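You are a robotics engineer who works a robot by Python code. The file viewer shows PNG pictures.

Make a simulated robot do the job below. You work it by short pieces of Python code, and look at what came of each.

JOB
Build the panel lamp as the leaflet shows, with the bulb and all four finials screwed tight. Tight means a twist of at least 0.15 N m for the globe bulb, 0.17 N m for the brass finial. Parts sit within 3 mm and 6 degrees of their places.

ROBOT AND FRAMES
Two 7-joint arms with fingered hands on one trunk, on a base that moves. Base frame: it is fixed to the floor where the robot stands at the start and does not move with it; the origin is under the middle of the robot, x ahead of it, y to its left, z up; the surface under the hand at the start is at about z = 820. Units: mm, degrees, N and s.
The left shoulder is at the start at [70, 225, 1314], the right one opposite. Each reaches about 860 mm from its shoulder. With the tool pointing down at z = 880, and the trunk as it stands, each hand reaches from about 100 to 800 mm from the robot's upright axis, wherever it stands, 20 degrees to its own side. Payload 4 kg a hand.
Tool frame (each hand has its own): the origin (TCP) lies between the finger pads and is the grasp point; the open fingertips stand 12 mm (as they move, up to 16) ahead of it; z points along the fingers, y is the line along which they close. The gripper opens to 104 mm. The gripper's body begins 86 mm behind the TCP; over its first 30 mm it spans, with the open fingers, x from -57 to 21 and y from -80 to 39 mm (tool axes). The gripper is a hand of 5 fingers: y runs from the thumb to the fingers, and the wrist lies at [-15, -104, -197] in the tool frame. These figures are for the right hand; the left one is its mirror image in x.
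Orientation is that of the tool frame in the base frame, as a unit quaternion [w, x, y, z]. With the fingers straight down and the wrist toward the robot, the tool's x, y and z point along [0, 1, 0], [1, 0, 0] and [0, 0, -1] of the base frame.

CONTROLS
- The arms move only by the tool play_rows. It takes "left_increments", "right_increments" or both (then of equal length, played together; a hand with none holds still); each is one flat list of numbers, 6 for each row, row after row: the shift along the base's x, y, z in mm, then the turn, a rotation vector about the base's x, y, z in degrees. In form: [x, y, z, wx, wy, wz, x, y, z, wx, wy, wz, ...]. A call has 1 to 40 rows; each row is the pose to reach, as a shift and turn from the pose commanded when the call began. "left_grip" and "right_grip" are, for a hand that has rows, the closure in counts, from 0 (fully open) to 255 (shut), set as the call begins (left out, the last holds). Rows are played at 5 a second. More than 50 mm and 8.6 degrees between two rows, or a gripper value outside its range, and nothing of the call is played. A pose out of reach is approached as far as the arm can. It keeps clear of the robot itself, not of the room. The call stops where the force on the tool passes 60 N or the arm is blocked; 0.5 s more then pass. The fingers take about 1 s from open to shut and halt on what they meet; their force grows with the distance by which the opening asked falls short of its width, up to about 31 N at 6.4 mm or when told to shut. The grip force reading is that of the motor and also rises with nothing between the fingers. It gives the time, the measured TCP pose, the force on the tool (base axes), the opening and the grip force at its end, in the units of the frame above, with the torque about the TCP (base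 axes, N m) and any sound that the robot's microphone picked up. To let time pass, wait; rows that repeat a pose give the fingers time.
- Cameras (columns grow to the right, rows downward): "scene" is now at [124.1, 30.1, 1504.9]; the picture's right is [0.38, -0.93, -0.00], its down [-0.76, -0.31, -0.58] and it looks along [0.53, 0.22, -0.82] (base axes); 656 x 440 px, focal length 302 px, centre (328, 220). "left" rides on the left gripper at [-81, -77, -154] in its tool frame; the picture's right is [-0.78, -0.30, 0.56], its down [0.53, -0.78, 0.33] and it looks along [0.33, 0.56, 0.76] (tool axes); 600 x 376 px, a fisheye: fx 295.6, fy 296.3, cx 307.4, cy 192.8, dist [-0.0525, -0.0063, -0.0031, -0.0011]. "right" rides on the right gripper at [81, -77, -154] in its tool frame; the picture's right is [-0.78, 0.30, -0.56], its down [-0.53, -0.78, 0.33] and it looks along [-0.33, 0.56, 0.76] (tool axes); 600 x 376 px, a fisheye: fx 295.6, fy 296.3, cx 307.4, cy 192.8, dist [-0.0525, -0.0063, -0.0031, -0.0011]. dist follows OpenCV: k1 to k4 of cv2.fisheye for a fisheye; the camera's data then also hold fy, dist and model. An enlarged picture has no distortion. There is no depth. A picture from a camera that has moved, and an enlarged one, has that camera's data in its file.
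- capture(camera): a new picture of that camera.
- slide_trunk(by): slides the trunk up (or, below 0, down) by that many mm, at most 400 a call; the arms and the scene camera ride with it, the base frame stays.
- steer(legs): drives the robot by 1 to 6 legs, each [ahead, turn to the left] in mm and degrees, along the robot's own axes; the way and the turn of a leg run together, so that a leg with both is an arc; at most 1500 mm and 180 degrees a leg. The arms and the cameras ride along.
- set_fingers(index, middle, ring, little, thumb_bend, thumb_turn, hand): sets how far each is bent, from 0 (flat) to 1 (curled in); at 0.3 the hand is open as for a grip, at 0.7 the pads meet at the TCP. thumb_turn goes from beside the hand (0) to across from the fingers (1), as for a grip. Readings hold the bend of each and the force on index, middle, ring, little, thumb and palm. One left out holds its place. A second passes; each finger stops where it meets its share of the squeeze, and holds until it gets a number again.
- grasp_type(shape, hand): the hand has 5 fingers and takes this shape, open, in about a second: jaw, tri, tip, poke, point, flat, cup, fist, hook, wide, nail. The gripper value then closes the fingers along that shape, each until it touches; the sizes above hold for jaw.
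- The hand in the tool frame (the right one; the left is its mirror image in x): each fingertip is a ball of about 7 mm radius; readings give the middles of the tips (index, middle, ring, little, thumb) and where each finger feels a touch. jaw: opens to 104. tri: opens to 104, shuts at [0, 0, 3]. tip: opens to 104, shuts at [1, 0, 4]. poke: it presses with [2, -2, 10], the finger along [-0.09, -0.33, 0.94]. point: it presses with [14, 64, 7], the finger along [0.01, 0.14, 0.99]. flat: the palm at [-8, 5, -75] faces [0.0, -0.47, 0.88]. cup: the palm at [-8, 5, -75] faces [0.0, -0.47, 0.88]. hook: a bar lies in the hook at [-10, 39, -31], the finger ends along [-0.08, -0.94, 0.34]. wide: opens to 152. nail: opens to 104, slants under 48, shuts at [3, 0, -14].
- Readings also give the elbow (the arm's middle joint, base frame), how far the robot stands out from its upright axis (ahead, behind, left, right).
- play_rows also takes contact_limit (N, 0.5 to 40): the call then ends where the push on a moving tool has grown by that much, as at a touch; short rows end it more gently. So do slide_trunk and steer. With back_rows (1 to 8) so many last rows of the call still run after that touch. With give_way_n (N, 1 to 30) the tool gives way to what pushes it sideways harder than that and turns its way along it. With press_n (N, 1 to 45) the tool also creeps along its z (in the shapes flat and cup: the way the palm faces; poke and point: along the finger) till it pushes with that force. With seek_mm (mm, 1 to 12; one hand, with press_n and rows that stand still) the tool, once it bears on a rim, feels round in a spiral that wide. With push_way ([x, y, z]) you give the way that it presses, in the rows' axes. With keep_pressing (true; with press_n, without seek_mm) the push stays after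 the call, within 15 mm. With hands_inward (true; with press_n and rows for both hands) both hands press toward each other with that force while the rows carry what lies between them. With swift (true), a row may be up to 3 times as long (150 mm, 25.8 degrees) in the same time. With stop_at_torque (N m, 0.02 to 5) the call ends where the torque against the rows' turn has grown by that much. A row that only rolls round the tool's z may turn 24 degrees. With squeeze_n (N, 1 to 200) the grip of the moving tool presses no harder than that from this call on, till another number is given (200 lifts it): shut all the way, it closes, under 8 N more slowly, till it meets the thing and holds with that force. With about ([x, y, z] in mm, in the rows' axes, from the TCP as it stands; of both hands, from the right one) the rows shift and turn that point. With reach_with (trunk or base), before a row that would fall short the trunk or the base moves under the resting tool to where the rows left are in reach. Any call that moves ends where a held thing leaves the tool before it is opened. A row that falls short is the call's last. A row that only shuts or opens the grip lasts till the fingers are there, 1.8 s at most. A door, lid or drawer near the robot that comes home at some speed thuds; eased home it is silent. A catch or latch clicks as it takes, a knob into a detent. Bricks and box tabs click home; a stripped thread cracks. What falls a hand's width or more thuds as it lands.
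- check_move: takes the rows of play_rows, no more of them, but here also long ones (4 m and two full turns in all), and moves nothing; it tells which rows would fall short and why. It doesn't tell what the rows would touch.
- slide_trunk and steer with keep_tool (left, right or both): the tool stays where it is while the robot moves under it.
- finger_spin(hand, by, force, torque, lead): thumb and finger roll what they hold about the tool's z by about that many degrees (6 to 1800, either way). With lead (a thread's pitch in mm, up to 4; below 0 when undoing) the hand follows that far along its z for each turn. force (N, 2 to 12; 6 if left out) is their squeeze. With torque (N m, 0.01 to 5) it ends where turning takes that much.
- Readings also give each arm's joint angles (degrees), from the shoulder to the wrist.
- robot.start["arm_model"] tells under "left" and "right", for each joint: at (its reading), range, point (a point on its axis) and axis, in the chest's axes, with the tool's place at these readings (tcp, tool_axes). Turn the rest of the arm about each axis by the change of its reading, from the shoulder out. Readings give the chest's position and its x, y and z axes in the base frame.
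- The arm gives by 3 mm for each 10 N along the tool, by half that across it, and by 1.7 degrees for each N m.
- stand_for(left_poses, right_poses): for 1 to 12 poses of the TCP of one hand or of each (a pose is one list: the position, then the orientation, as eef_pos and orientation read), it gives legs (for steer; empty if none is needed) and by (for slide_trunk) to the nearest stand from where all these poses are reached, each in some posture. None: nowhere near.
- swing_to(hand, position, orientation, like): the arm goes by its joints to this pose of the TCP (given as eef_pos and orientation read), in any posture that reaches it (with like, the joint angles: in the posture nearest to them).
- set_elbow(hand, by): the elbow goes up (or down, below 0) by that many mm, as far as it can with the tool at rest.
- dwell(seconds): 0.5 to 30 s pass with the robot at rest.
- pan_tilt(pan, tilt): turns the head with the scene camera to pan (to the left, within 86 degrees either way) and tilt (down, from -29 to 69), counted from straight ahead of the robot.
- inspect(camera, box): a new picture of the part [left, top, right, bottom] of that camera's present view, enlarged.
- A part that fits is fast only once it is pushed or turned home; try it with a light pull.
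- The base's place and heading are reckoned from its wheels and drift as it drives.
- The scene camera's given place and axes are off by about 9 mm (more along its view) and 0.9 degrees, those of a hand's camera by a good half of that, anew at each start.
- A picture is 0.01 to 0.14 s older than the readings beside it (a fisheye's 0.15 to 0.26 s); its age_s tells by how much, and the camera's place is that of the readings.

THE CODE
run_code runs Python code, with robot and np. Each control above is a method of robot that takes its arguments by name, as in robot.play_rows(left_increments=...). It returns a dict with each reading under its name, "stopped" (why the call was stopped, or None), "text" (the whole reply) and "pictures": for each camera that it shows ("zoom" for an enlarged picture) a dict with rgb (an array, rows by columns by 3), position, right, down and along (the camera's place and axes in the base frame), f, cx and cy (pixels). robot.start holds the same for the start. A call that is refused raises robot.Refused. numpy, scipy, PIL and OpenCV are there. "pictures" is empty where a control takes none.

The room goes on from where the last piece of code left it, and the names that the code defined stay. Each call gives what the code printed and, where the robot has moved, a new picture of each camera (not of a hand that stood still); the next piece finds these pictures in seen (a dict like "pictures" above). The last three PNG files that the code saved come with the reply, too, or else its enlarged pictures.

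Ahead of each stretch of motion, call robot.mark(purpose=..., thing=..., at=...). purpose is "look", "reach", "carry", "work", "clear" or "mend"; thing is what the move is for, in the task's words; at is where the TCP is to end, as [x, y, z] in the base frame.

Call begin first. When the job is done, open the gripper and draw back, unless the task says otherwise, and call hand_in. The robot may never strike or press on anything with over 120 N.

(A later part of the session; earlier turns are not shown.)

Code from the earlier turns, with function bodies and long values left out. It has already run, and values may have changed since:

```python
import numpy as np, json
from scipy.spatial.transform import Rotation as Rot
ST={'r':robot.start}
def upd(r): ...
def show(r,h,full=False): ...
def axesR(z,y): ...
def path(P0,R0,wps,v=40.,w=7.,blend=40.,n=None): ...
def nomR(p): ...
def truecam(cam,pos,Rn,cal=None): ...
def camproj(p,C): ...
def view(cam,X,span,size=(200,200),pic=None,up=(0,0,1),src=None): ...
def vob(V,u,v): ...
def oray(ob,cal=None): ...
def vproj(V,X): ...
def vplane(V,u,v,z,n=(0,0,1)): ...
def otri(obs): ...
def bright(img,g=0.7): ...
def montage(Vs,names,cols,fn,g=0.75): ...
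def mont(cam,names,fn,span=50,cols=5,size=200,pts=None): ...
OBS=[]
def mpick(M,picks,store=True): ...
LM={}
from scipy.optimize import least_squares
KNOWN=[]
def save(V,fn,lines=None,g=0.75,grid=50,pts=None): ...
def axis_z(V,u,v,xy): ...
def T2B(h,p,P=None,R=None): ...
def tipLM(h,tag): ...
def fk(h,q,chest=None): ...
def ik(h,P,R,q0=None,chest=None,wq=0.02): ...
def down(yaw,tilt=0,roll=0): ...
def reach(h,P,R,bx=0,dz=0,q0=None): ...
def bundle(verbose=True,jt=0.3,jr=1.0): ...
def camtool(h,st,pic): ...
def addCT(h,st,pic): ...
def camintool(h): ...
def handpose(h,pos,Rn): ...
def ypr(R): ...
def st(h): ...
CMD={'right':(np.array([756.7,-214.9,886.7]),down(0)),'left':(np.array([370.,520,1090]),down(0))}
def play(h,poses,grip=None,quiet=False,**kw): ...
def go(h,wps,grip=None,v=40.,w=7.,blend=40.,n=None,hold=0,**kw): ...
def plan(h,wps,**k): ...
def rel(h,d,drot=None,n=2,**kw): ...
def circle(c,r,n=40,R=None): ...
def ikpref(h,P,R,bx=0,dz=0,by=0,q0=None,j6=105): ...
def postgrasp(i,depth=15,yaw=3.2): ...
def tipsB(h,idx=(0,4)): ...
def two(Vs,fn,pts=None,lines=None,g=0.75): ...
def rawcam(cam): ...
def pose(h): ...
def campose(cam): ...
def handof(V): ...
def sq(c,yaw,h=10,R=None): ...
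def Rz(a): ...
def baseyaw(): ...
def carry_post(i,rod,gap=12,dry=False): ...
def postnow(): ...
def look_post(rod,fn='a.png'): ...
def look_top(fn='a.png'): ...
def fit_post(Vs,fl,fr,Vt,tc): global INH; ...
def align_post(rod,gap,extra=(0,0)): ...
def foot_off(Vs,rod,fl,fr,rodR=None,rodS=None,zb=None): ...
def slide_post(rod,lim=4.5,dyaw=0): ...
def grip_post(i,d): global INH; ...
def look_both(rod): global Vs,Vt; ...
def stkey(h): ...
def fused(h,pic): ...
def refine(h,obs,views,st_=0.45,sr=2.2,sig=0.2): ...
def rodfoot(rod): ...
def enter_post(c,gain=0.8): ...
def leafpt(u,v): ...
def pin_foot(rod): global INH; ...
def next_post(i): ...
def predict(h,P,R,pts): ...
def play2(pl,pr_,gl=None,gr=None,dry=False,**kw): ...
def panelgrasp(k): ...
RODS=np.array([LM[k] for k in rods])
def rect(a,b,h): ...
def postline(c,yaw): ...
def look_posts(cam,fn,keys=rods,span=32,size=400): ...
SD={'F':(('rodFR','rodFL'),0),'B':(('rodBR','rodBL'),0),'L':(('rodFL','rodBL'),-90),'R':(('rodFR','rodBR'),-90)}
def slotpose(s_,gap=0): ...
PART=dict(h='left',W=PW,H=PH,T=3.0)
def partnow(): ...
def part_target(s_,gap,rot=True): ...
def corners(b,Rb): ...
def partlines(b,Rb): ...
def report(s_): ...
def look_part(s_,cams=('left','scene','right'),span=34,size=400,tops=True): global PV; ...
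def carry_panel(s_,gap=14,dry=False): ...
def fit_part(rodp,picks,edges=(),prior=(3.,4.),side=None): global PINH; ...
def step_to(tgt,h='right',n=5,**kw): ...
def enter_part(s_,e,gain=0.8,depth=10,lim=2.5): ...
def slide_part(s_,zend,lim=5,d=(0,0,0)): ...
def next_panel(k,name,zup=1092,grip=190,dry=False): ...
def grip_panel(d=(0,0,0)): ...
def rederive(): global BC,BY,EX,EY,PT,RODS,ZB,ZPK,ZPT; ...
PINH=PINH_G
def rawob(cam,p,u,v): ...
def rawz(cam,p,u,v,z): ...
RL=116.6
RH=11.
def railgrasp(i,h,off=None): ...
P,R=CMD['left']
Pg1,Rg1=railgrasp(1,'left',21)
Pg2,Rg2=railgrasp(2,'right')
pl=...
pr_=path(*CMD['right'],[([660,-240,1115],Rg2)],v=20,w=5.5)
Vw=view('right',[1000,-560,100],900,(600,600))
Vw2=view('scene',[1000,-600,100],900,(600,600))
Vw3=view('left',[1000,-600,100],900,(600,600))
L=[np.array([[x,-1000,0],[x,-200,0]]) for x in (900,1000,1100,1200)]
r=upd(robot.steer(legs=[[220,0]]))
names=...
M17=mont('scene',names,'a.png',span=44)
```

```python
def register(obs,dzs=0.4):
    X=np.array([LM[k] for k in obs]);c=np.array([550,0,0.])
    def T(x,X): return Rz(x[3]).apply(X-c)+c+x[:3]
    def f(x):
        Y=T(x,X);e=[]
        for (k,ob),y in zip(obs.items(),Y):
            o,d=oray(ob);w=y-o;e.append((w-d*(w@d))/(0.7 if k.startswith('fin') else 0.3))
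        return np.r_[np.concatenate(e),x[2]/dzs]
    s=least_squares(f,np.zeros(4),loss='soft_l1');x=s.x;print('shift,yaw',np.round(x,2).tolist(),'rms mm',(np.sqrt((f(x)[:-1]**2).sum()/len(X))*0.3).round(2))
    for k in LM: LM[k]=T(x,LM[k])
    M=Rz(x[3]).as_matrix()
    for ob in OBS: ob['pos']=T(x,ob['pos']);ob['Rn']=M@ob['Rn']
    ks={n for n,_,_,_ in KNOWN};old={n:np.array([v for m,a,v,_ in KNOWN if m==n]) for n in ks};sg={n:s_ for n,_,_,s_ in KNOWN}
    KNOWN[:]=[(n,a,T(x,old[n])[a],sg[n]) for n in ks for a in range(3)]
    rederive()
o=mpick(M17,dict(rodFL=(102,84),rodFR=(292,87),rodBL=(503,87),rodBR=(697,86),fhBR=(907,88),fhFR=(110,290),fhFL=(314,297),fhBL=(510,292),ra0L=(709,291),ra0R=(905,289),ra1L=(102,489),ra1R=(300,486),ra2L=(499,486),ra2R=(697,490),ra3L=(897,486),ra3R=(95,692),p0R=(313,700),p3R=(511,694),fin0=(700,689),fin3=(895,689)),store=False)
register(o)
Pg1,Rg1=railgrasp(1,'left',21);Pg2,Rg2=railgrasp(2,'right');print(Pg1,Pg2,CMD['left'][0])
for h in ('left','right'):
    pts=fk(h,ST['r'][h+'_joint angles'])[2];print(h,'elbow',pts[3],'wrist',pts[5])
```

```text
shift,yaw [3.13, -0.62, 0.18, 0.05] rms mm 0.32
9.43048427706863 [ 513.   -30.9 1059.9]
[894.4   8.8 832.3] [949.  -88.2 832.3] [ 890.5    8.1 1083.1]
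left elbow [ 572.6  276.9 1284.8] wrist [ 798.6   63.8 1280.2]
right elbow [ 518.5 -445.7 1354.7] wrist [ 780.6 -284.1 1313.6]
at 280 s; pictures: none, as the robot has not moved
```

```python
r=upd(robot.slide_trunk(by=-170));show(r,'left')
for h in CMD: CMD[h]=pose(h);print(CMD[h][0],ypr(CMD[h][1]))
def raillines(c,yaw=None,R=None):
    R=R or Rz(yaw);q=[(4.5,-54),(4.5,54),(1.5,54),(1.5,58.3),(-1.5,58.3),(-1.5,54),(-4.5,54),(-4.5,-54),(-1.5,-54),(-1.5,-58.3),(1.5,-58.3),(1.5,-54),(4.5,-54)]
    return np.array(c)+R.apply([(x,y,0) for x,y in q])
def railpose(i):
    a,b=LM['ra%dL'%i],LM['ra%dR'%i];d=a-b;return (a+b)/2,np.degrees(np.arctan2(-d[0],d[1]))
def look_rail(i,h):
    c,yaw=railpose(i);Vs=[view(h,c,150,(750,600),up=Rz(yaw).apply([1,0,0])),view('scene',c,150,(750,600))]
    two(Vs,'a.png',lines=[raillines(c,yaw)],pts=tipsB(h,(0,1,4)));return Vs
Vs=look_rail(1,'left')
V=view('scene',[860,90,1020],260,(700,600));save(V,'b.png')
```

```text
t 282.4 stopped: None
  eef_pos [892.2, 9.0, 911.2] | contact_force [0.2, 0.7, -0.6] | wrist_torque [-0.02, 0.01, -0.01] | opening 27.0 | grasp_force 0.0 | finger forces [0.0, 0.0, 0.1, 0.1, 0.1, 0.1] | joint angles [59.4, 12.4, -66.3, 65.4, 40.6, -57.1, 27.0]
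[ 882.9 -241.1  945.8] [15.62, 0.23, -0.24]
[892.    9.1 910.3] [-23.89, -0.13, -0.07]
at 282 s; pictures: scene, right, left, a.png, b.png
```

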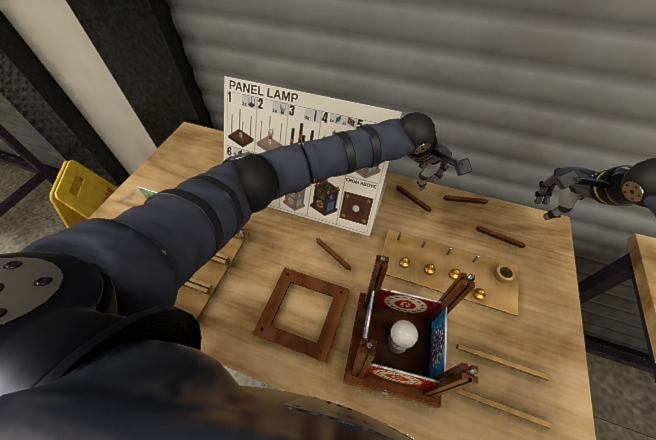

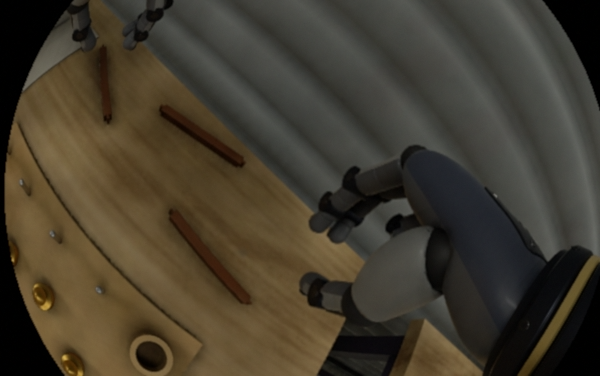

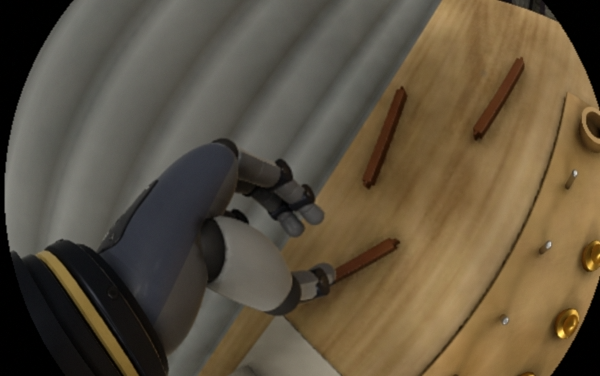

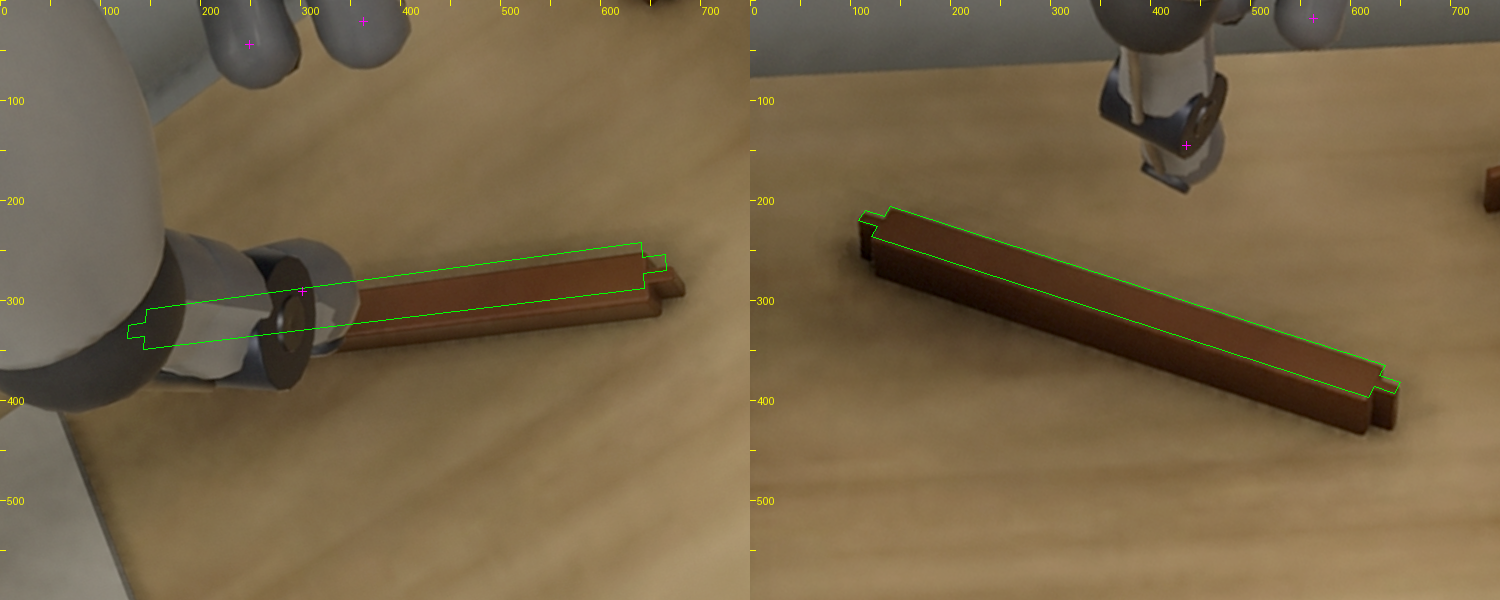

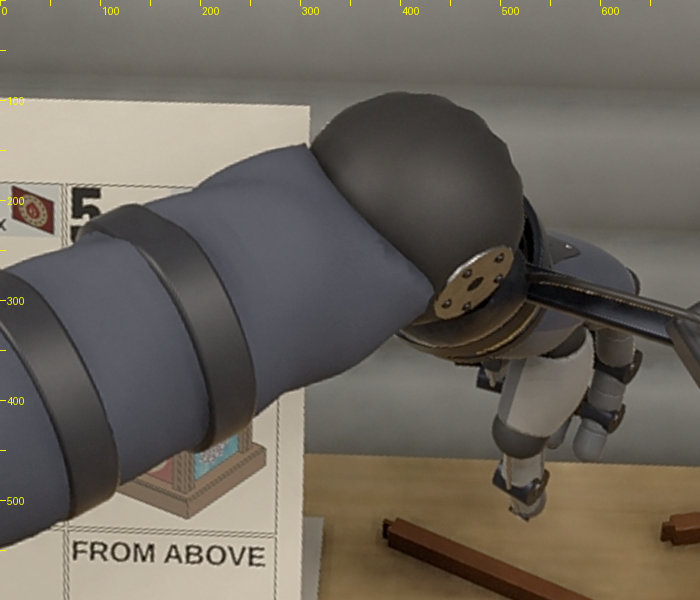

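```python
def land(h,Pg,Rg,extra=3.,lim=2.5):
    P,R=CMD[h];D=P[2]-Pg[2];zs=list(np.linspace(0,D-7,max(3,int(D/12)))[1:])+list(np.arange(D-5,D+extra+0.1,1.6))
    ps=[]
    for z in zs:
        a=min(1,z/max(1,D-22));ps.append((np.r_[P[:2]+(Pg[:2]-P[:2])*a,P[2]-z],Rot.from_rotvec((Rg*R.inv()).as_rotvec()*a)*R))
    return play(h,ps,contact_limit=lim)
r=land('left',Pg1+Rg1.apply([0,-1.2,0]),Rg1);print(r.get('left_touch'))
Vs=look_rail(1,'left')
```

```text
t 287.1 stopped: stopped in row 11 (left hand): the force on the tool changed by as much as was asked; the commanded pose now lies on the row's line, as far along as the tool got
  eef_pos [893.9, 7.7, 831.3] | contact_force [-0.1, 0.3, -0.2] | wrist_torque [-0.03, 0.0, 0.0] | opening 27.5 | grasp_force 0.0 | finger forces [0.1, 0.1, 0.0, 0.0, 0.4, 0.0] | joint angles [54.4, 8.0, -67.2, 53.1, 38.3, -46.4, 23.4]
   ["left joints allow a turn about the tool's z of: [40.0, -60.0]", "stopped in row 11 (left hand): the force on the tool changed by as much as was asked; the commanded pose now lies on the row's line, as far along as the tool got"]
  pose left [894.6   8.4 831.4] yaw,tilt,roll [-23.89, -0.09, -0.07] tips [[-9.0, 20.2, 4.1], [9.8, 20.2, 3.7], [-0.3, -20.7, 3.1]]
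[None, None, None, None, [-3.1, -24.8, 12.3]]
at 287 s; pictures: scene, left, a.png
```

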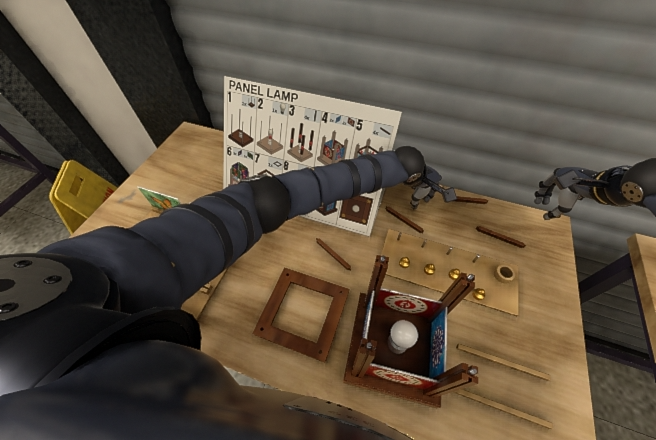

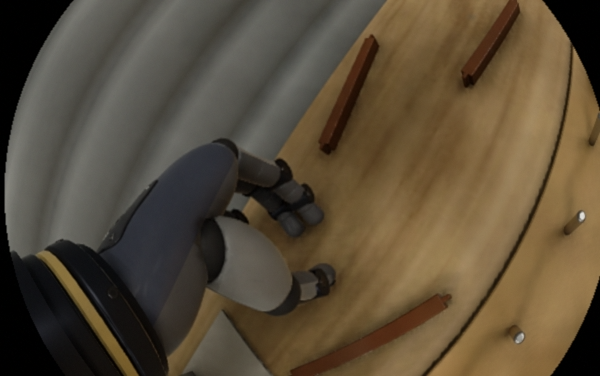

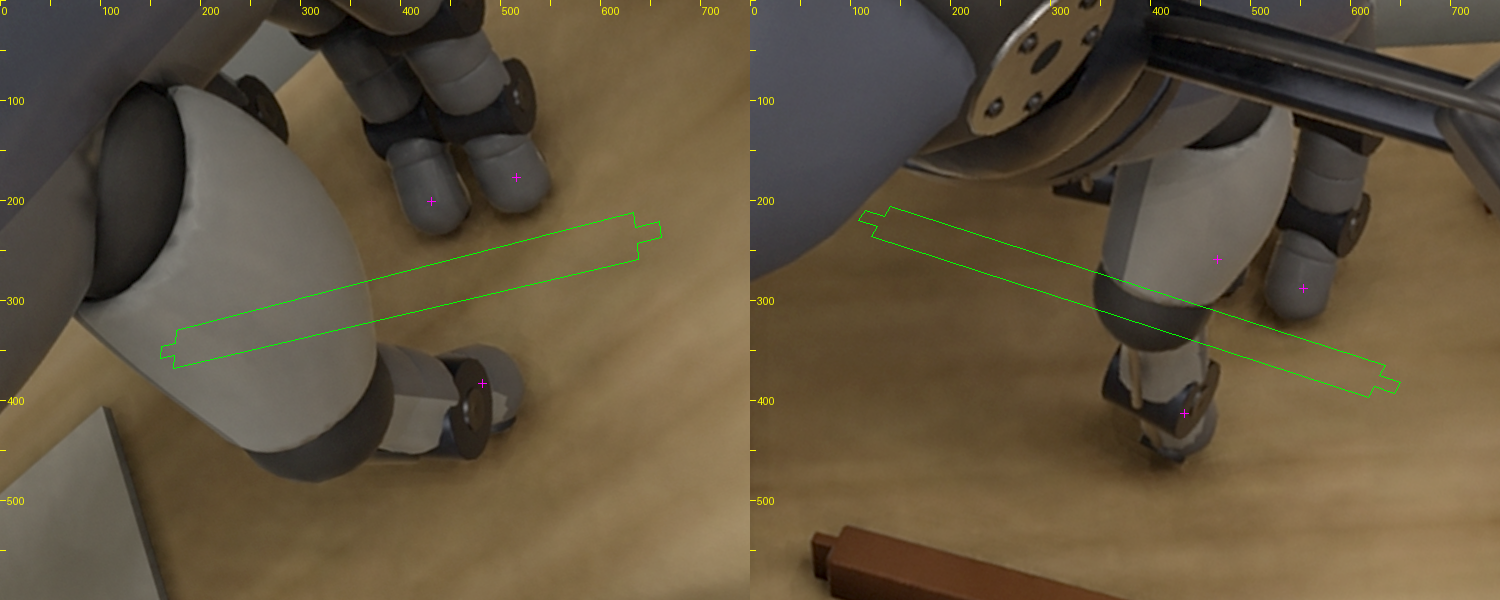

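```python
print(r['text'][-700:])
lp=campose('left');c=rawz('left',lp,372,336,831.5);print(c)
Vs=[view('left',c,170,(750,600),up=(1,0,0)),view('scene',c,170,(750,600)),view('right',c,170,(750,600))];two(Vs,'a.png')
M=mont('scene',['ra2L','ra2R','ra3L','ra3R','ra0L','ra0R','fin0','fin1','rodBL','rodFR'],'b.png',span=44)
```

```text
s: [[7.8, 20.7, 4.6], [-9.2, 20.9, 4.5], [-25.0, -7.0, -55.0], [-37.1, -8.2, -61.7], [0.2, -20.9, 2.6]]
right_joint angles: [67.8, 44.9, -78.6, 80.7, 59.4, -48.6, 26.4]
right_elbow: [524.3, -443.9, 1185.1]
left joints allow a turn about the tool's z of: [40.0, -60.0]
trunk travel left (down, up): [-770.0, 170.0]
robot x, y, heading: [224.2, 0.5, 0.0]
stands out: [732.0, 270.0, 332.0, 517.0]
chest position: [221.8, -0.6, 1274.1]
chest axes: [[1.0, 0.0012, 0.0], [-0.0012, 1.0, 0.0001], [0.0, -0.0001, 1.0]]
head pan, tilt: [22.1, 54.8]
stopped in row 11 (left hand): the force on the tool changed by as much as was asked; the commanded pose now lies on the row's line, as far along as the tool got
[824.   21.5 831.5]
at 287 s; pictures: b.png
```

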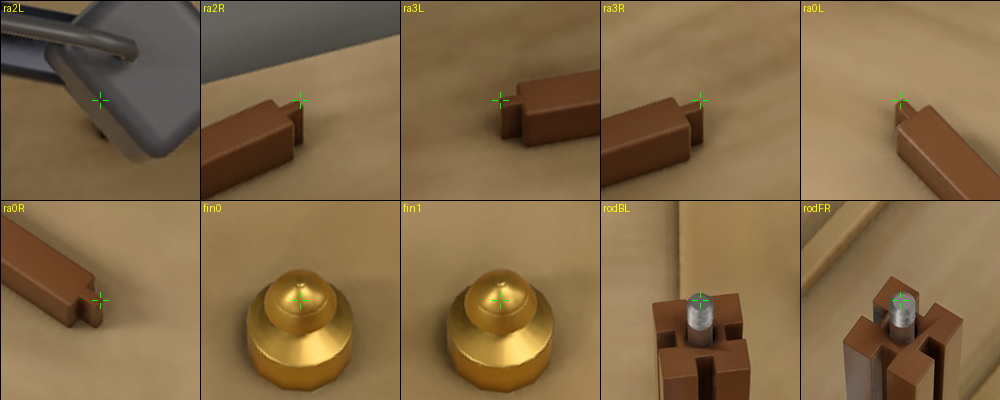

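```python
Vs=[view('left',c+[10,25,0],170,(750,600),up=(1,0,0)),view('scene',c+[10,25,0],170,(750,600))];two(Vs,'a.png')
V=view('right',c+[10,25,0],170,(750,600));save(V,'b.png')
```

```text
at 287 s; pictures: a.png, b.png
```

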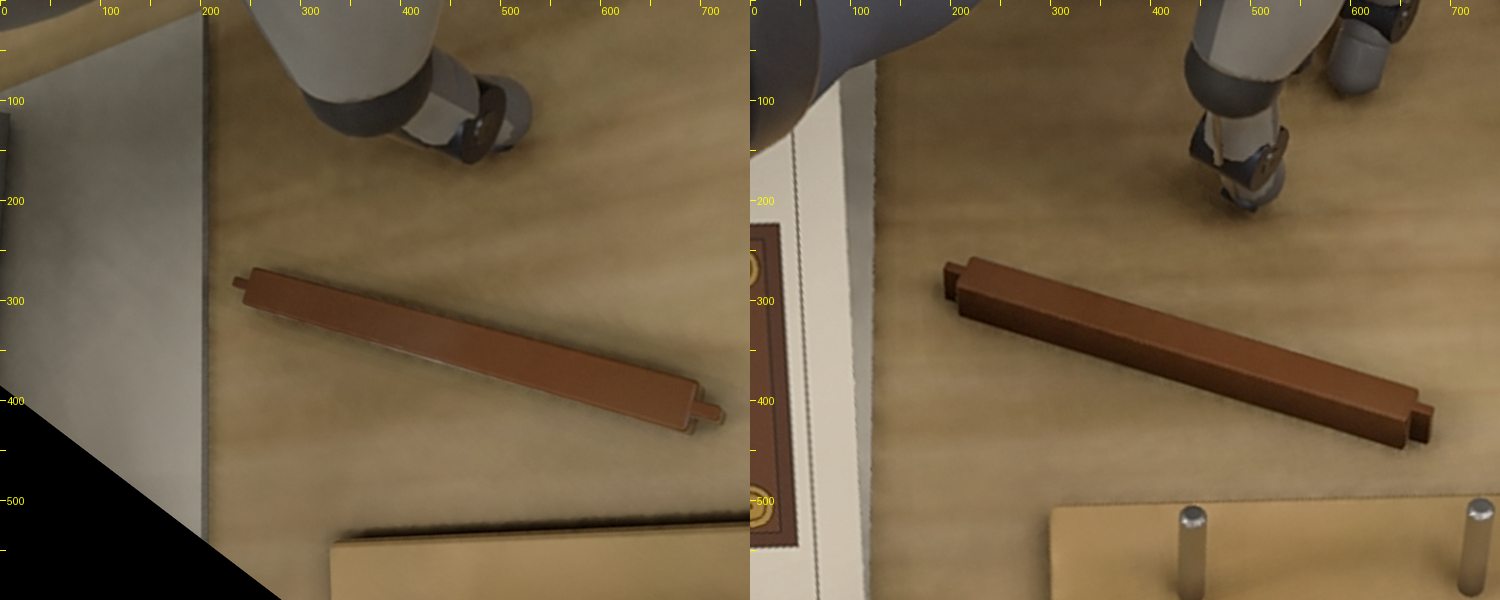

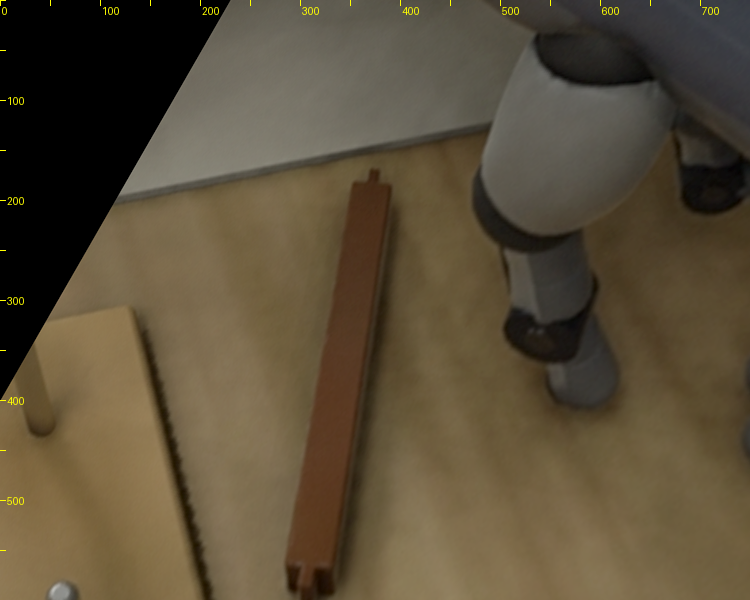

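```python
A,e1=otri([vob(Vs[0],233,282),vob(Vs[1],194,266)]);B,e2=otri([vob(Vs[0],721,415),vob(Vs[1],683,410)]);print(A,e1,B,e2,np.linalg.norm(A-B))
zt=LM['ra2L'][2];A=(vplane(Vs[0],233,282,zt)+vplane(Vs[1],194,266,zt))/2;B=(vplane(Vs[0],721,415,zt)+vplane(Vs[1],683,410,zt))/2
OBS[:]=[o for o in OBS if not o['name'].startswith('ra1')]
LM['ra1L'],LM['ra1R']=A,B;Pg1,Rg1=railgrasp(1,'left',21);print(Pg1,ypr(Rg1))
robot.mark(purpose='mend',thing='rail',at=Pg1.tolist())
P,R=CMD['left']
r=go('left',[(P+[0,0,28],R),(Pg1+[0,0,30],Rg1),(Pg1+[0,0,8],Rg1)],v=22,blend=10)
Vs=look_rail(1,'left')
```

```text
[843.9  88.2 829.8] [0.2, 0.2] [805.1 -22.9 831.1] [0.4, 0.4] 117.64475980468234
[817.1  12.4 832.3] [-19.02, -0.0, 0.0]
t 289.2 stopped: None
  eef_pos [816.2, 13.4, 841.6] | contact_force [-0.4, -0.1, -0.1] | wrist_torque [0.0, 0.02, -0.03] | opening 27.5 | grasp_force 0.1 | finger forces [0.0, 0.0, 0.1, 0.0, 0.0, 0.0] | joint angles [47.1, 17.4, -68.1, 79.7, 24.7, -59.2, 43.0]
   ["left joints allow a turn about the tool's z of: [90.0, -90.0]"]
  pose left [815.9  14.  841.3] yaw,tilt,roll [-19.01, -0.04, 0.14] tips [[-8.8, 21.3, 4.6], [9.8, 20.2, 3.7], [-0.3, -20.7, 3.1]]
at 289 s; pictures: scene, left, a.png
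```

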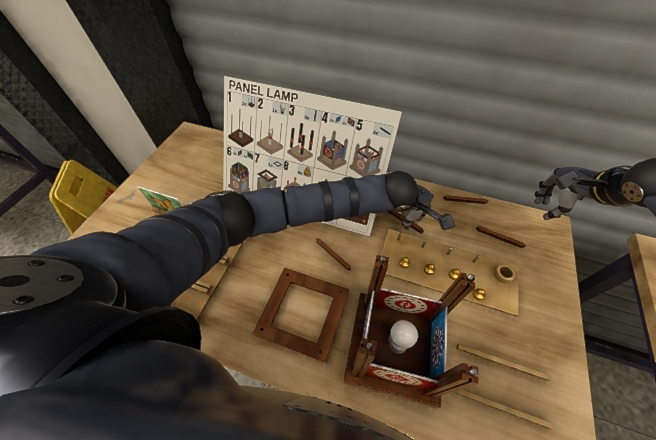

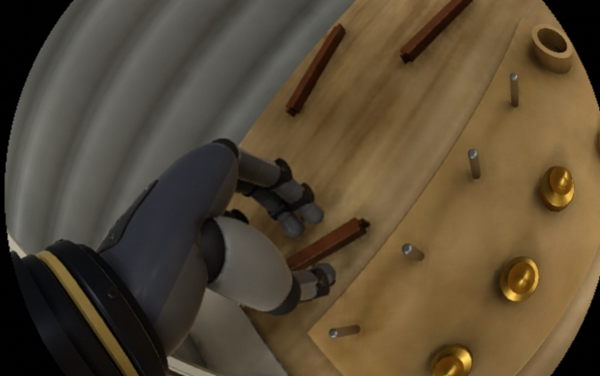

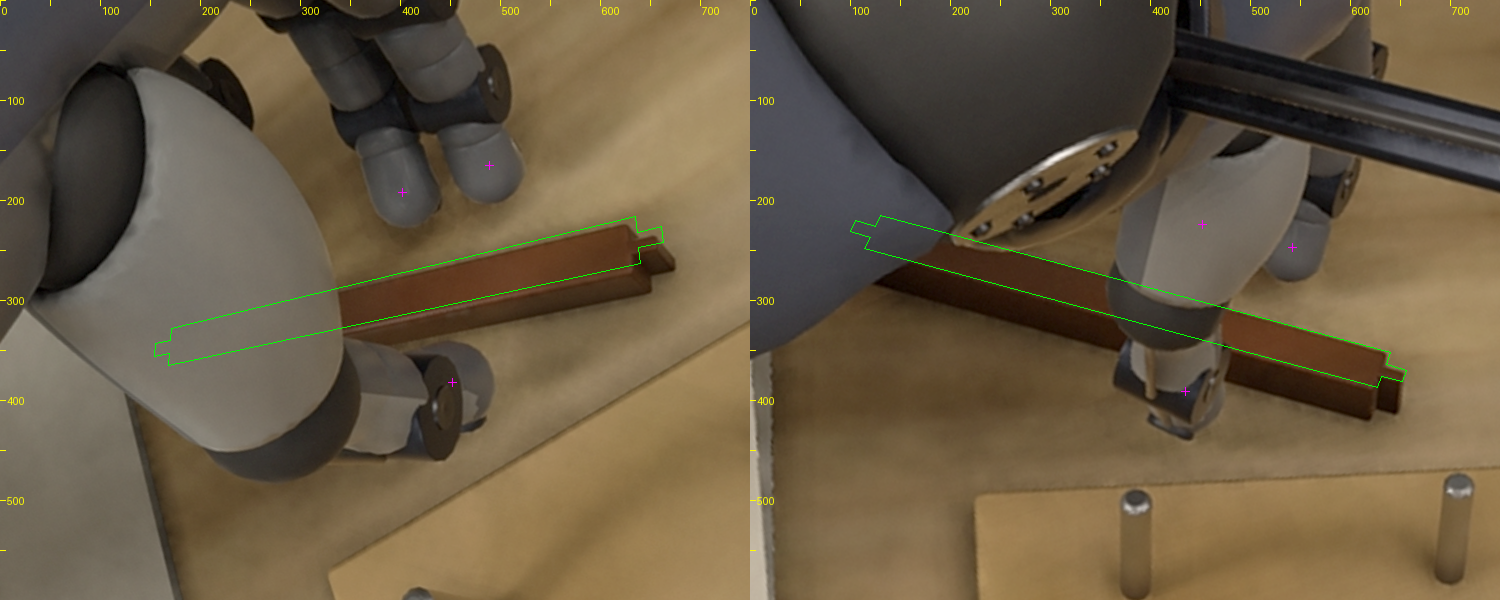

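```python
robot.mark(purpose='reach',thing='rail',at=Pg1.tolist())
r=rel('left',[0.2,-0.5,-9.2],n=3,quiet=True)
r=rel('left',[0,0,0],n=2,grip=255,squeeze_n=9);print(r.get('left_touch'))
Vs=look_rail(1,'left')
```

```text
t 290.9 stopped: None
  eef_pos [815.8, 13.0, 831.2] | contact_force [-1.5, 0.5, 2.5] | wrist_torque [0.01, 0.01, -0.03] | opening 8.9 | grasp_force 0.1 | finger forces [0.2, 0.0, 0.0, 0.0, 3.1, 0.0] | joint angles [46.6, 16.9, -68.3, 78.4, 24.3, -58.1, 42.9]
   ["left joints allow a turn about the tool's z of: [90.0, -90.0]"]
  pose left [816.2  12.6 832.4] yaw,tilt,roll [-19.11, -0.04, 0.16] tips [[-9.0, 10.5, 4.1], [8.8, 11.5, 3.9], [-0.5, -14.7, 2.5]]
[None, None, None, None, [-2.6, -17.2, 12.1]]
at 291 s; pictures: scene, left, a.png
```

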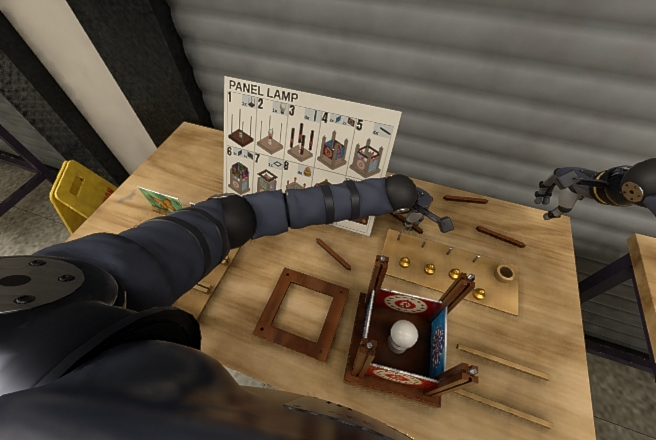

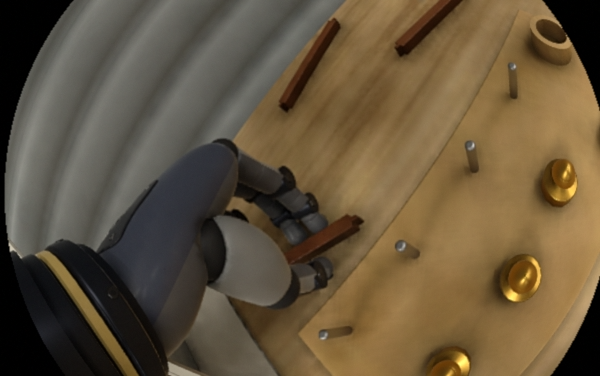

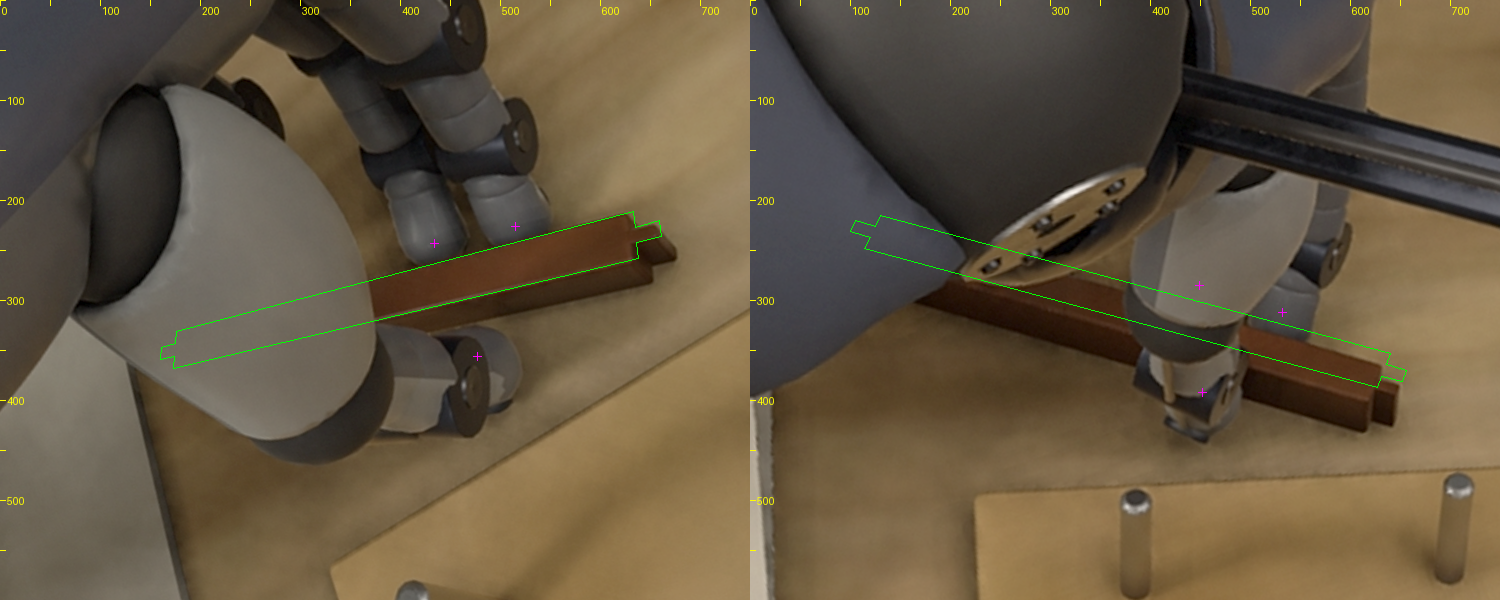

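```python
r=rel('left',[0,0,1.3],n=2,hold=3,grip=255,squeeze_n=9);print(r.get('left_touch'))
Vs=look_rail(1,'left')
```

```text
t 292.4 stopped: None
  eef_pos [816.2, 12.9, 831.6] | contact_force [0.0, -0.6, 0.1] | wrist_torque [0.01, 0.0, 0.0] | opening 4.9 | grasp_force 8.5 | finger forces [5.1, 4.1, 0.1, 0.0, 9.3, 0.0] | joint angles [46.5, 16.9, -68.3, 78.5, 24.1, -58.1, 43.0]
   ["left joints allow a turn about the tool's z of: [90.0, -90.0]"]
  pose left [816.6  12.4 832.8] yaw,tilt,roll [-19.1, 0.04, 0.14] tips [[-9.4, 7.0, 3.7], [9.2, 9.2, 3.3], [-0.2, -11.7, 2.9]]
[[-9.1, 2.7, 3.1], [8.7, 4.0, 2.7], None, None, [-0.4, -7.3, 3.2]]
at 292 s; pictures: scene, left, a.png
```

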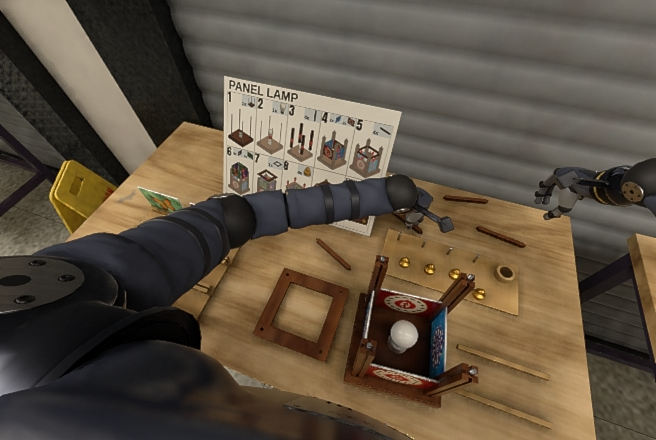

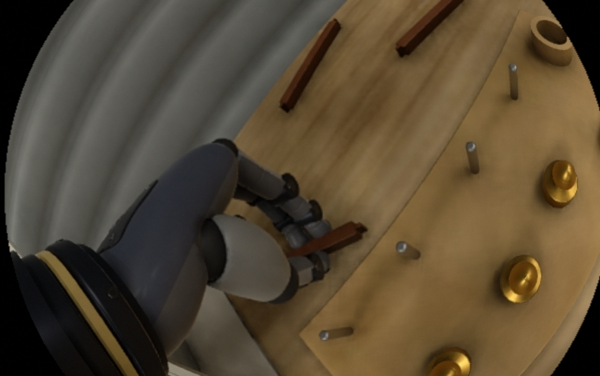

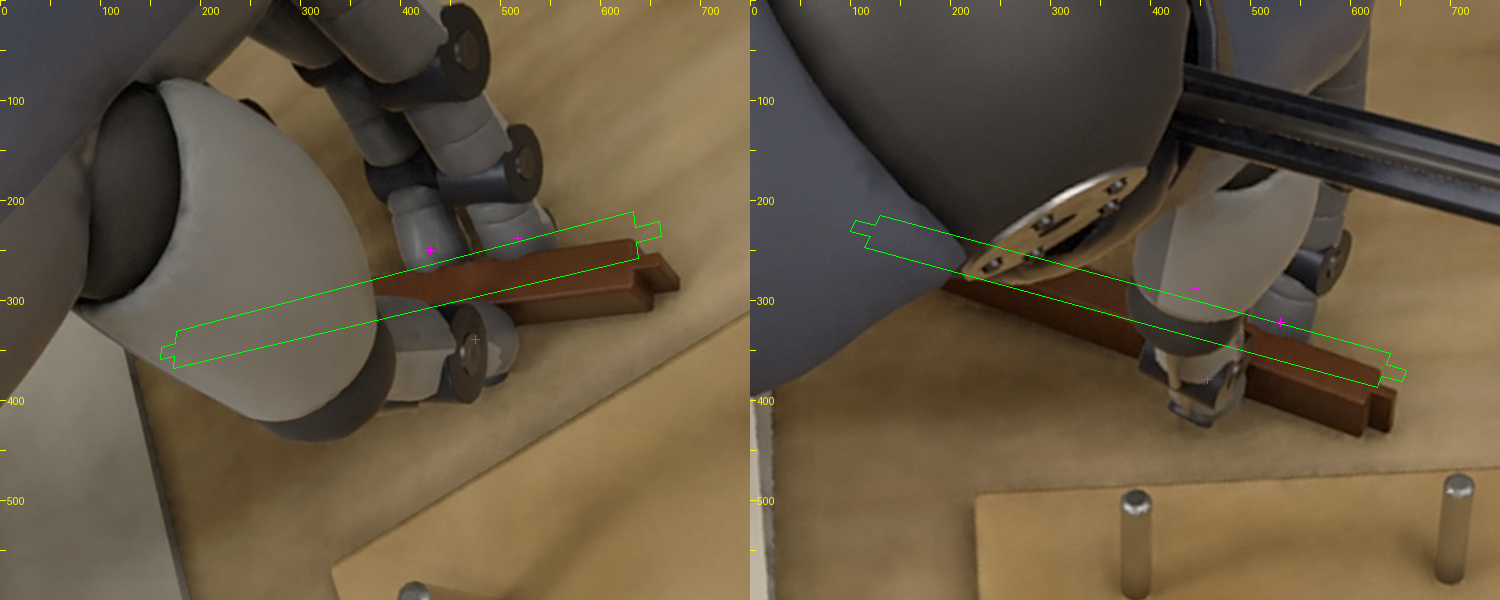

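```python
Pl,Rl=pose('left');lv=Vs[0]
T0=vplane(lv,661,260,LM['ra2L'][2]-0.8);T1=vplane(lv,500,300,LM['ra2L'][2]-0.8);E0=vplane(lv,629,285,LM['ra2L'][2]-0.8);d=T1-E0;yw=np.degrees(np.arctan2(-d[0],d[1]));print('rail yaw',yw)
cen=T0+Rz(yw).apply([0,RL/2,-RH]);RINH={'left':(Rl.inv().apply(cen-Pl),Rl.inv()*Rz(yw))};print(RINH['left'][0])
robot.mark(purpose='carry',thing='rail',at=[480,30,955])
P,R=CMD['left'];pl=path(P,R,[(P+[0,-2,45],R),([725,3,935],R)],v=24,blend=15)
P,R=CMD['right'];pr_=[(P,R)]*3+path(P,R,[(Pg2+[-2,-8,60],Rg2),(Pg2+[0,0,35],Rg2),(Pg2+[0,0,10],Rg2)],v=30,blend=15)
r=play2(pl,pr_)
if r: Vs=look_rail(2,'right')
```

```text
rail yaw -25.406157313272125
[21.5  1.6 13.2]
in reach
t 295.3 stopped: None
  eef_pos [723.8, 4.2, 936.2] | contact_force [-0.1, 0.3, 1.0] | wrist_torque [0.01, 0.0, 0.02] | opening 4.9 | grasp_force 8.5 | finger forces [5.3, 4.1, 0.0, 0.1, 9.5, 0.0] | joint angles [46.9, 22.9, -66.4, 108.9, 23.8, -81.7, 51.9]
   ["left joints allow a turn about the tool's z of: [210.0, -50.0]", "right joints allow a turn about the tool's z of: [50.0, -10.0]"]
  pose left [724.3   4.2 936. ] yaw,tilt,roll [-19.09, -0.03, 0.31] tips [[-9.1, 8.4, 4.4], [9.2, 9.2, 3.3], [-0.2, -11.7, 2.9]]
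t 295.3 stopped: None
  eef_pos [951.0, -88.1, 841.3] | contact_force [0.5, -0.3, 0.1] | wrist_torque [0.06, -0.01, -0.02] | opening 27.0 | grasp_force 0.1 | finger forces [0.0, 0.0, 0.0, 0.0, 0.1, 0.0] | joint angles [63.9, 10.2, -80.1, 39.9, 54.9, -38.5, 23.5]
   ["left joints allow a turn about the tool's z of: [210.0, -50.0]", "right joints allow a turn about the tool's z of: [50.0, -10.0]"]
  pose right [950.5 -87.9 841. ] yaw,tilt,roll [15.62, 0.01, -0.05] tips [[7.8, 20.7, 4.6], [-9.2, 20.9, 4.5], [0.2, -20.9, 2.6]]
at 295 s; pictures: scene, right, left, a.png
```

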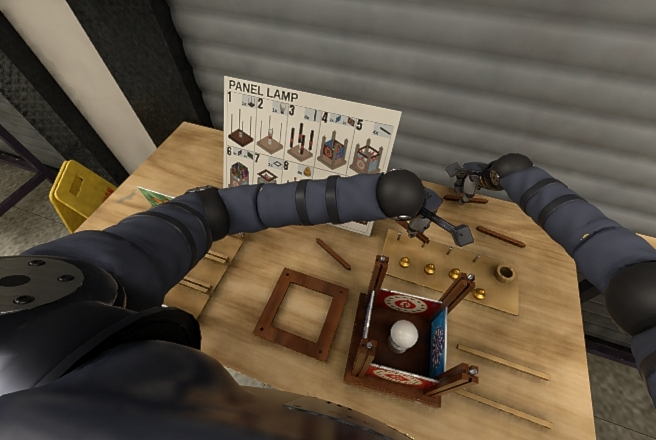

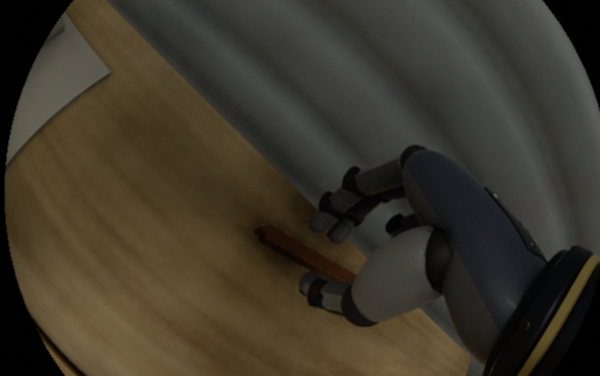

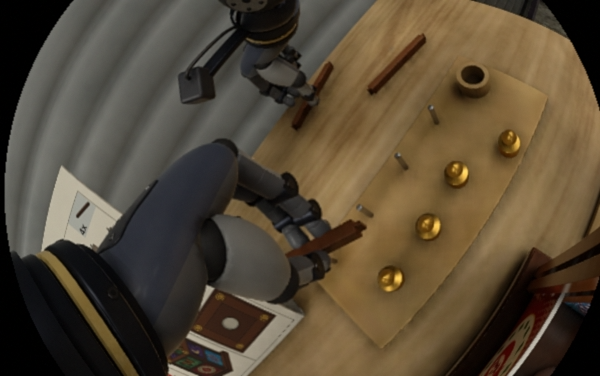

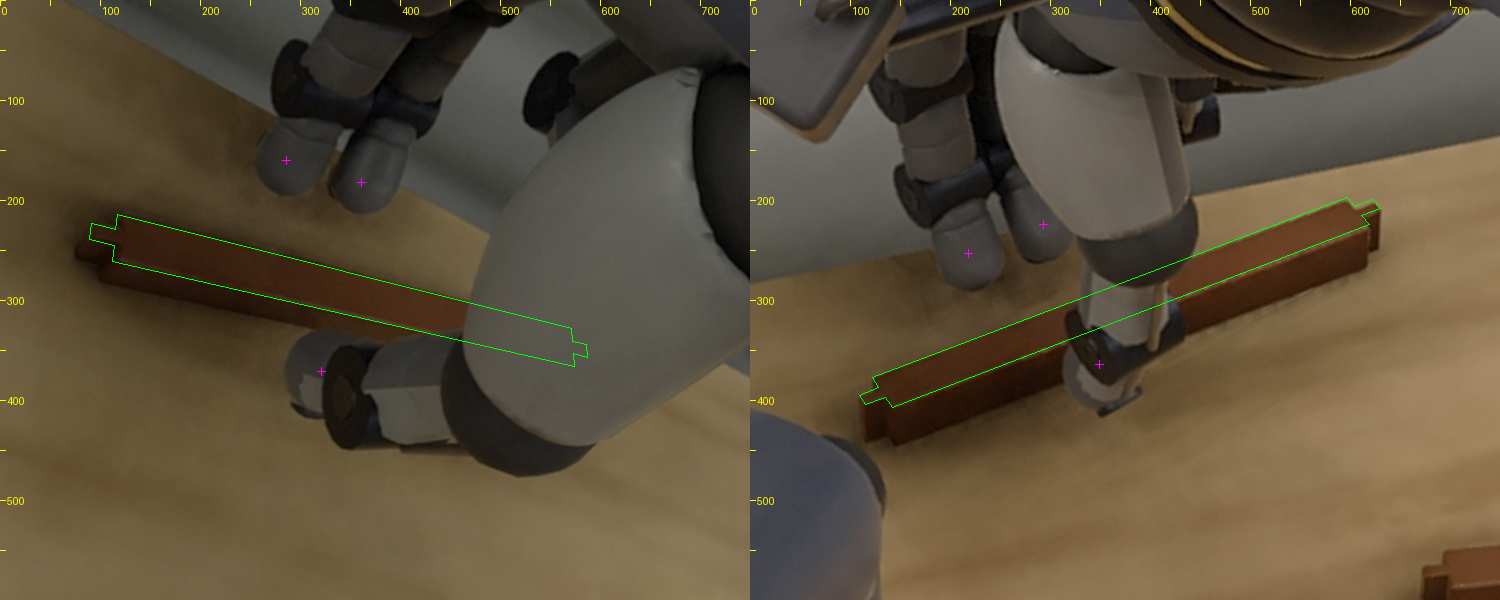

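```python
robot.mark(purpose='reach',thing='rail',at=Pg2.tolist())
r=rel('right',[-1.0,-0.3,-8.0],n=3)
r=rel('right',[0,0,0],n=2,hold=2,grip=255,squeeze_n=9);print(r.get('right_touch'))
Vs=look_rail(2,'right')
```

```text
t 296.3 stopped: None
  eef_pos [948.7, -86.1, 833.0] | contact_force [0.5, 0.1, 0.2] | wrist_torque [0.0, -0.02, -0.02] | opening 27.0 | grasp_force 0.1 | finger forces [0.1, 0.1, 0.0, 0.0, 0.0, 0.1] | joint angles [63.2, 9.6, -80.0, 38.6, 54.9, -37.5, 22.8]
   ["right joints allow a turn about the tool's z of: [50.0, -10.0]"]
  pose right [949.  -86.9 833.5] yaw,tilt,roll [15.62, -0.03, -0.11] tips [[7.8, 20.7, 4.6], [-9.2, 20.9, 4.5], [0.2, -20.9, 2.6]]
t 298.4 stopped: None
  eef_pos [948.6, -86.1, 832.9] | contact_force [0.0, 0.1, -0.2] | wrist_torque [0.0, 0.02, -0.02] | opening 4.6 | grasp_force 9.0 | finger forces [4.5, 3.9, 0.0, 0.0, 8.3, 0.0] | joint angles [63.2, 9.6, -80.0, 38.6, 54.9, -37.5, 22.9]
   ["right joints allow a turn about the tool's z of: [50.0, -10.0]"]
  pose right [949.  -86.9 833.4] yaw,tilt,roll [15.61, -0.04, -0.11] tips [[9.2, 9.6, 4.2], [-9.1, 9.2, 4.1], [0.1, -12.2, 2.1]]
[[9.4, 3.5, 4.6], [-8.7, 3.7, 3.8], None, None, [0.2, -6.6, 3.2]]
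at 298 s; pictures: scene, right, a.png
```

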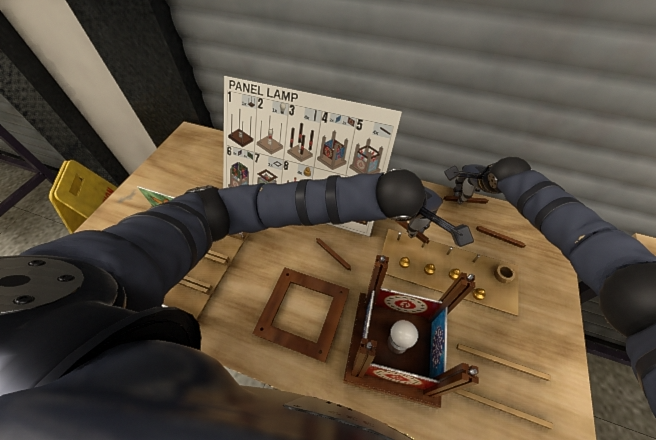

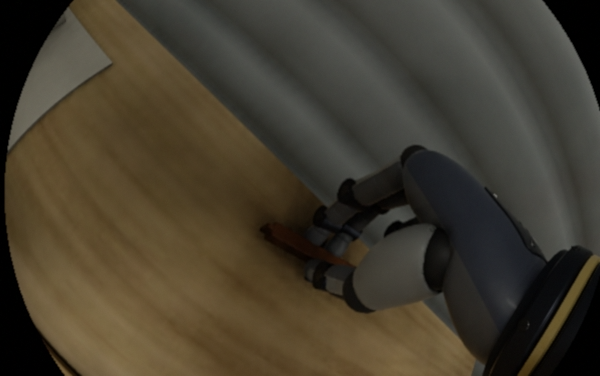

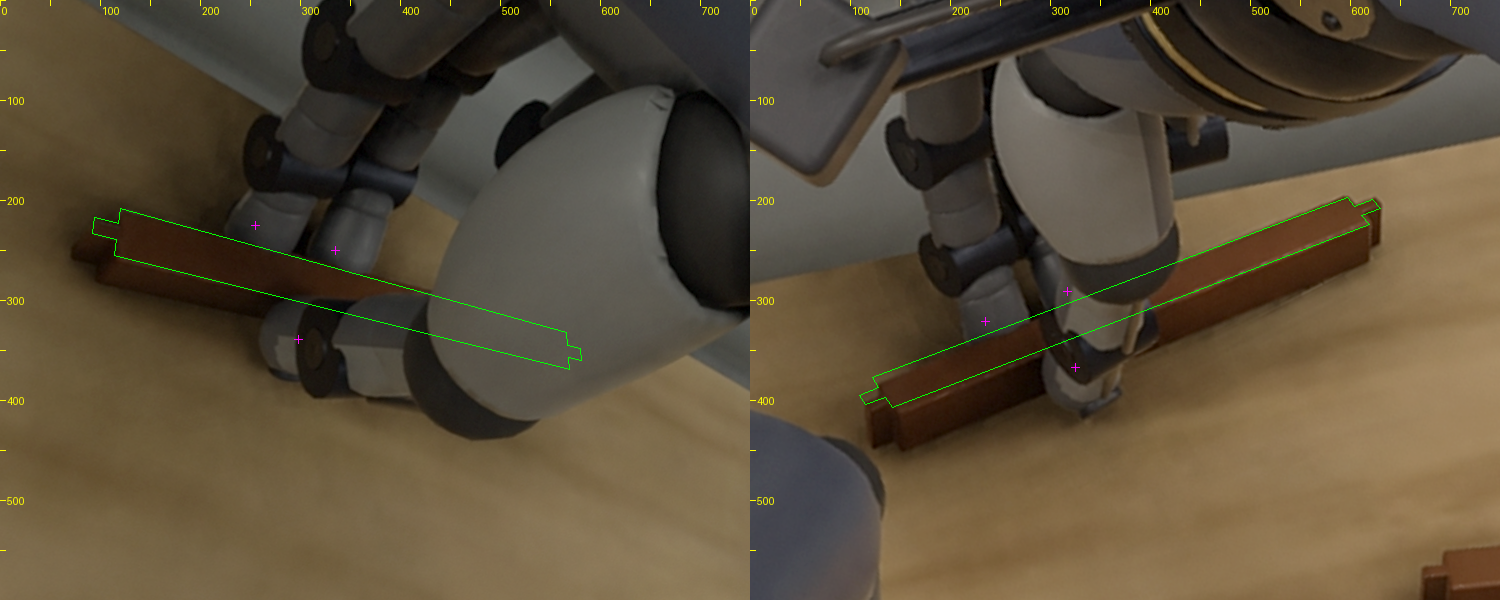

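```python
Pr,Rr=pose('right');c,yw=railpose(2);RINH['right']=(Rr.inv().apply(c+[-0.7,-0.2,-RH]-Pr),Rr.inv()*Rz(yw+0.9));print(RINH['right'][0])
robot.mark(purpose='carry',thing='rail',at=[480,30,955])
r=upd(robot.slide_trunk(by=168));show(r,'right');print(r['trunk travel left (down, up)'])
for h in CMD: CMD[h]=pose(h)
SDL={'F':(('rodFR','rodFL'),0),'B':(('rodBR','rodBL'),0),'L':(('rodFL','rodBL'),-90),'R':(('rodFR','rodBR'),-90)}
SDR={'F':(('rodFR','rodFL'),0),'B':(('rodBR','rodBL'),0),'L':(('rodBL','rodFL'),90),'R':(('rodBR','rodFR'),90)}
def use_rail(h):
    global PINH,SD
    PINH=RINH[h];SD=SDL if h=='left' else SDR;PART.clear();PART.update(h=h,W=RL,H=RH,T=2.9,name='rail',drop=102)
use_rail('left');Pt,Rt=part_target('L',20);print(Pt,ypr(Rt))
Pw,Rw=np.array([610,-200,1120.]),down(65)
print(predict('right',Pw,Rw,RODS-[0,0,10]))
P,R=CMD['left'];pl=path(P,R,[(np.r_[Pt[:2]*0.5+P[:2]*0.5,1105],Rz(-25)*R),(Pt+[0,0,22],Rt),(Pt,Rt)],v=32,blend=14)
P,R=CMD['right'];pr_=path(P,R,[([850,-140,1090],down(28)),(Pw,Rw)],v=32,blend=25)
play2(pl,pr_,dry=True)
```

```text
[-17.2  -1.   12.9]
t 301.0 stopped: None
  eef_pos [948.5, -87.4, 1000.8] | contact_force [-0.2, -0.2, -0.4] | wrist_torque [0.03, 0.02, 0.01] | opening 4.6 | grasp_force 9.3 | finger forces [4.9, 3.7, 0.0, 0.1, 8.6, 0.0] | joint angles [63.5, 9.8, -80.7, 38.9, 55.2, -37.4, 23.3]
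[-938.0, 2.0]
[ 481.2   28.9 1077.4] [-74.27, 0.04, 0.14]
(array([ 503.9, -235.8, 1273.7]), array([[128.,  30.],
       [105., 129.],
       [232.,  44.],
       [240., 136.]]))
in reach
at 301 s; pictures: scene, right, left
```

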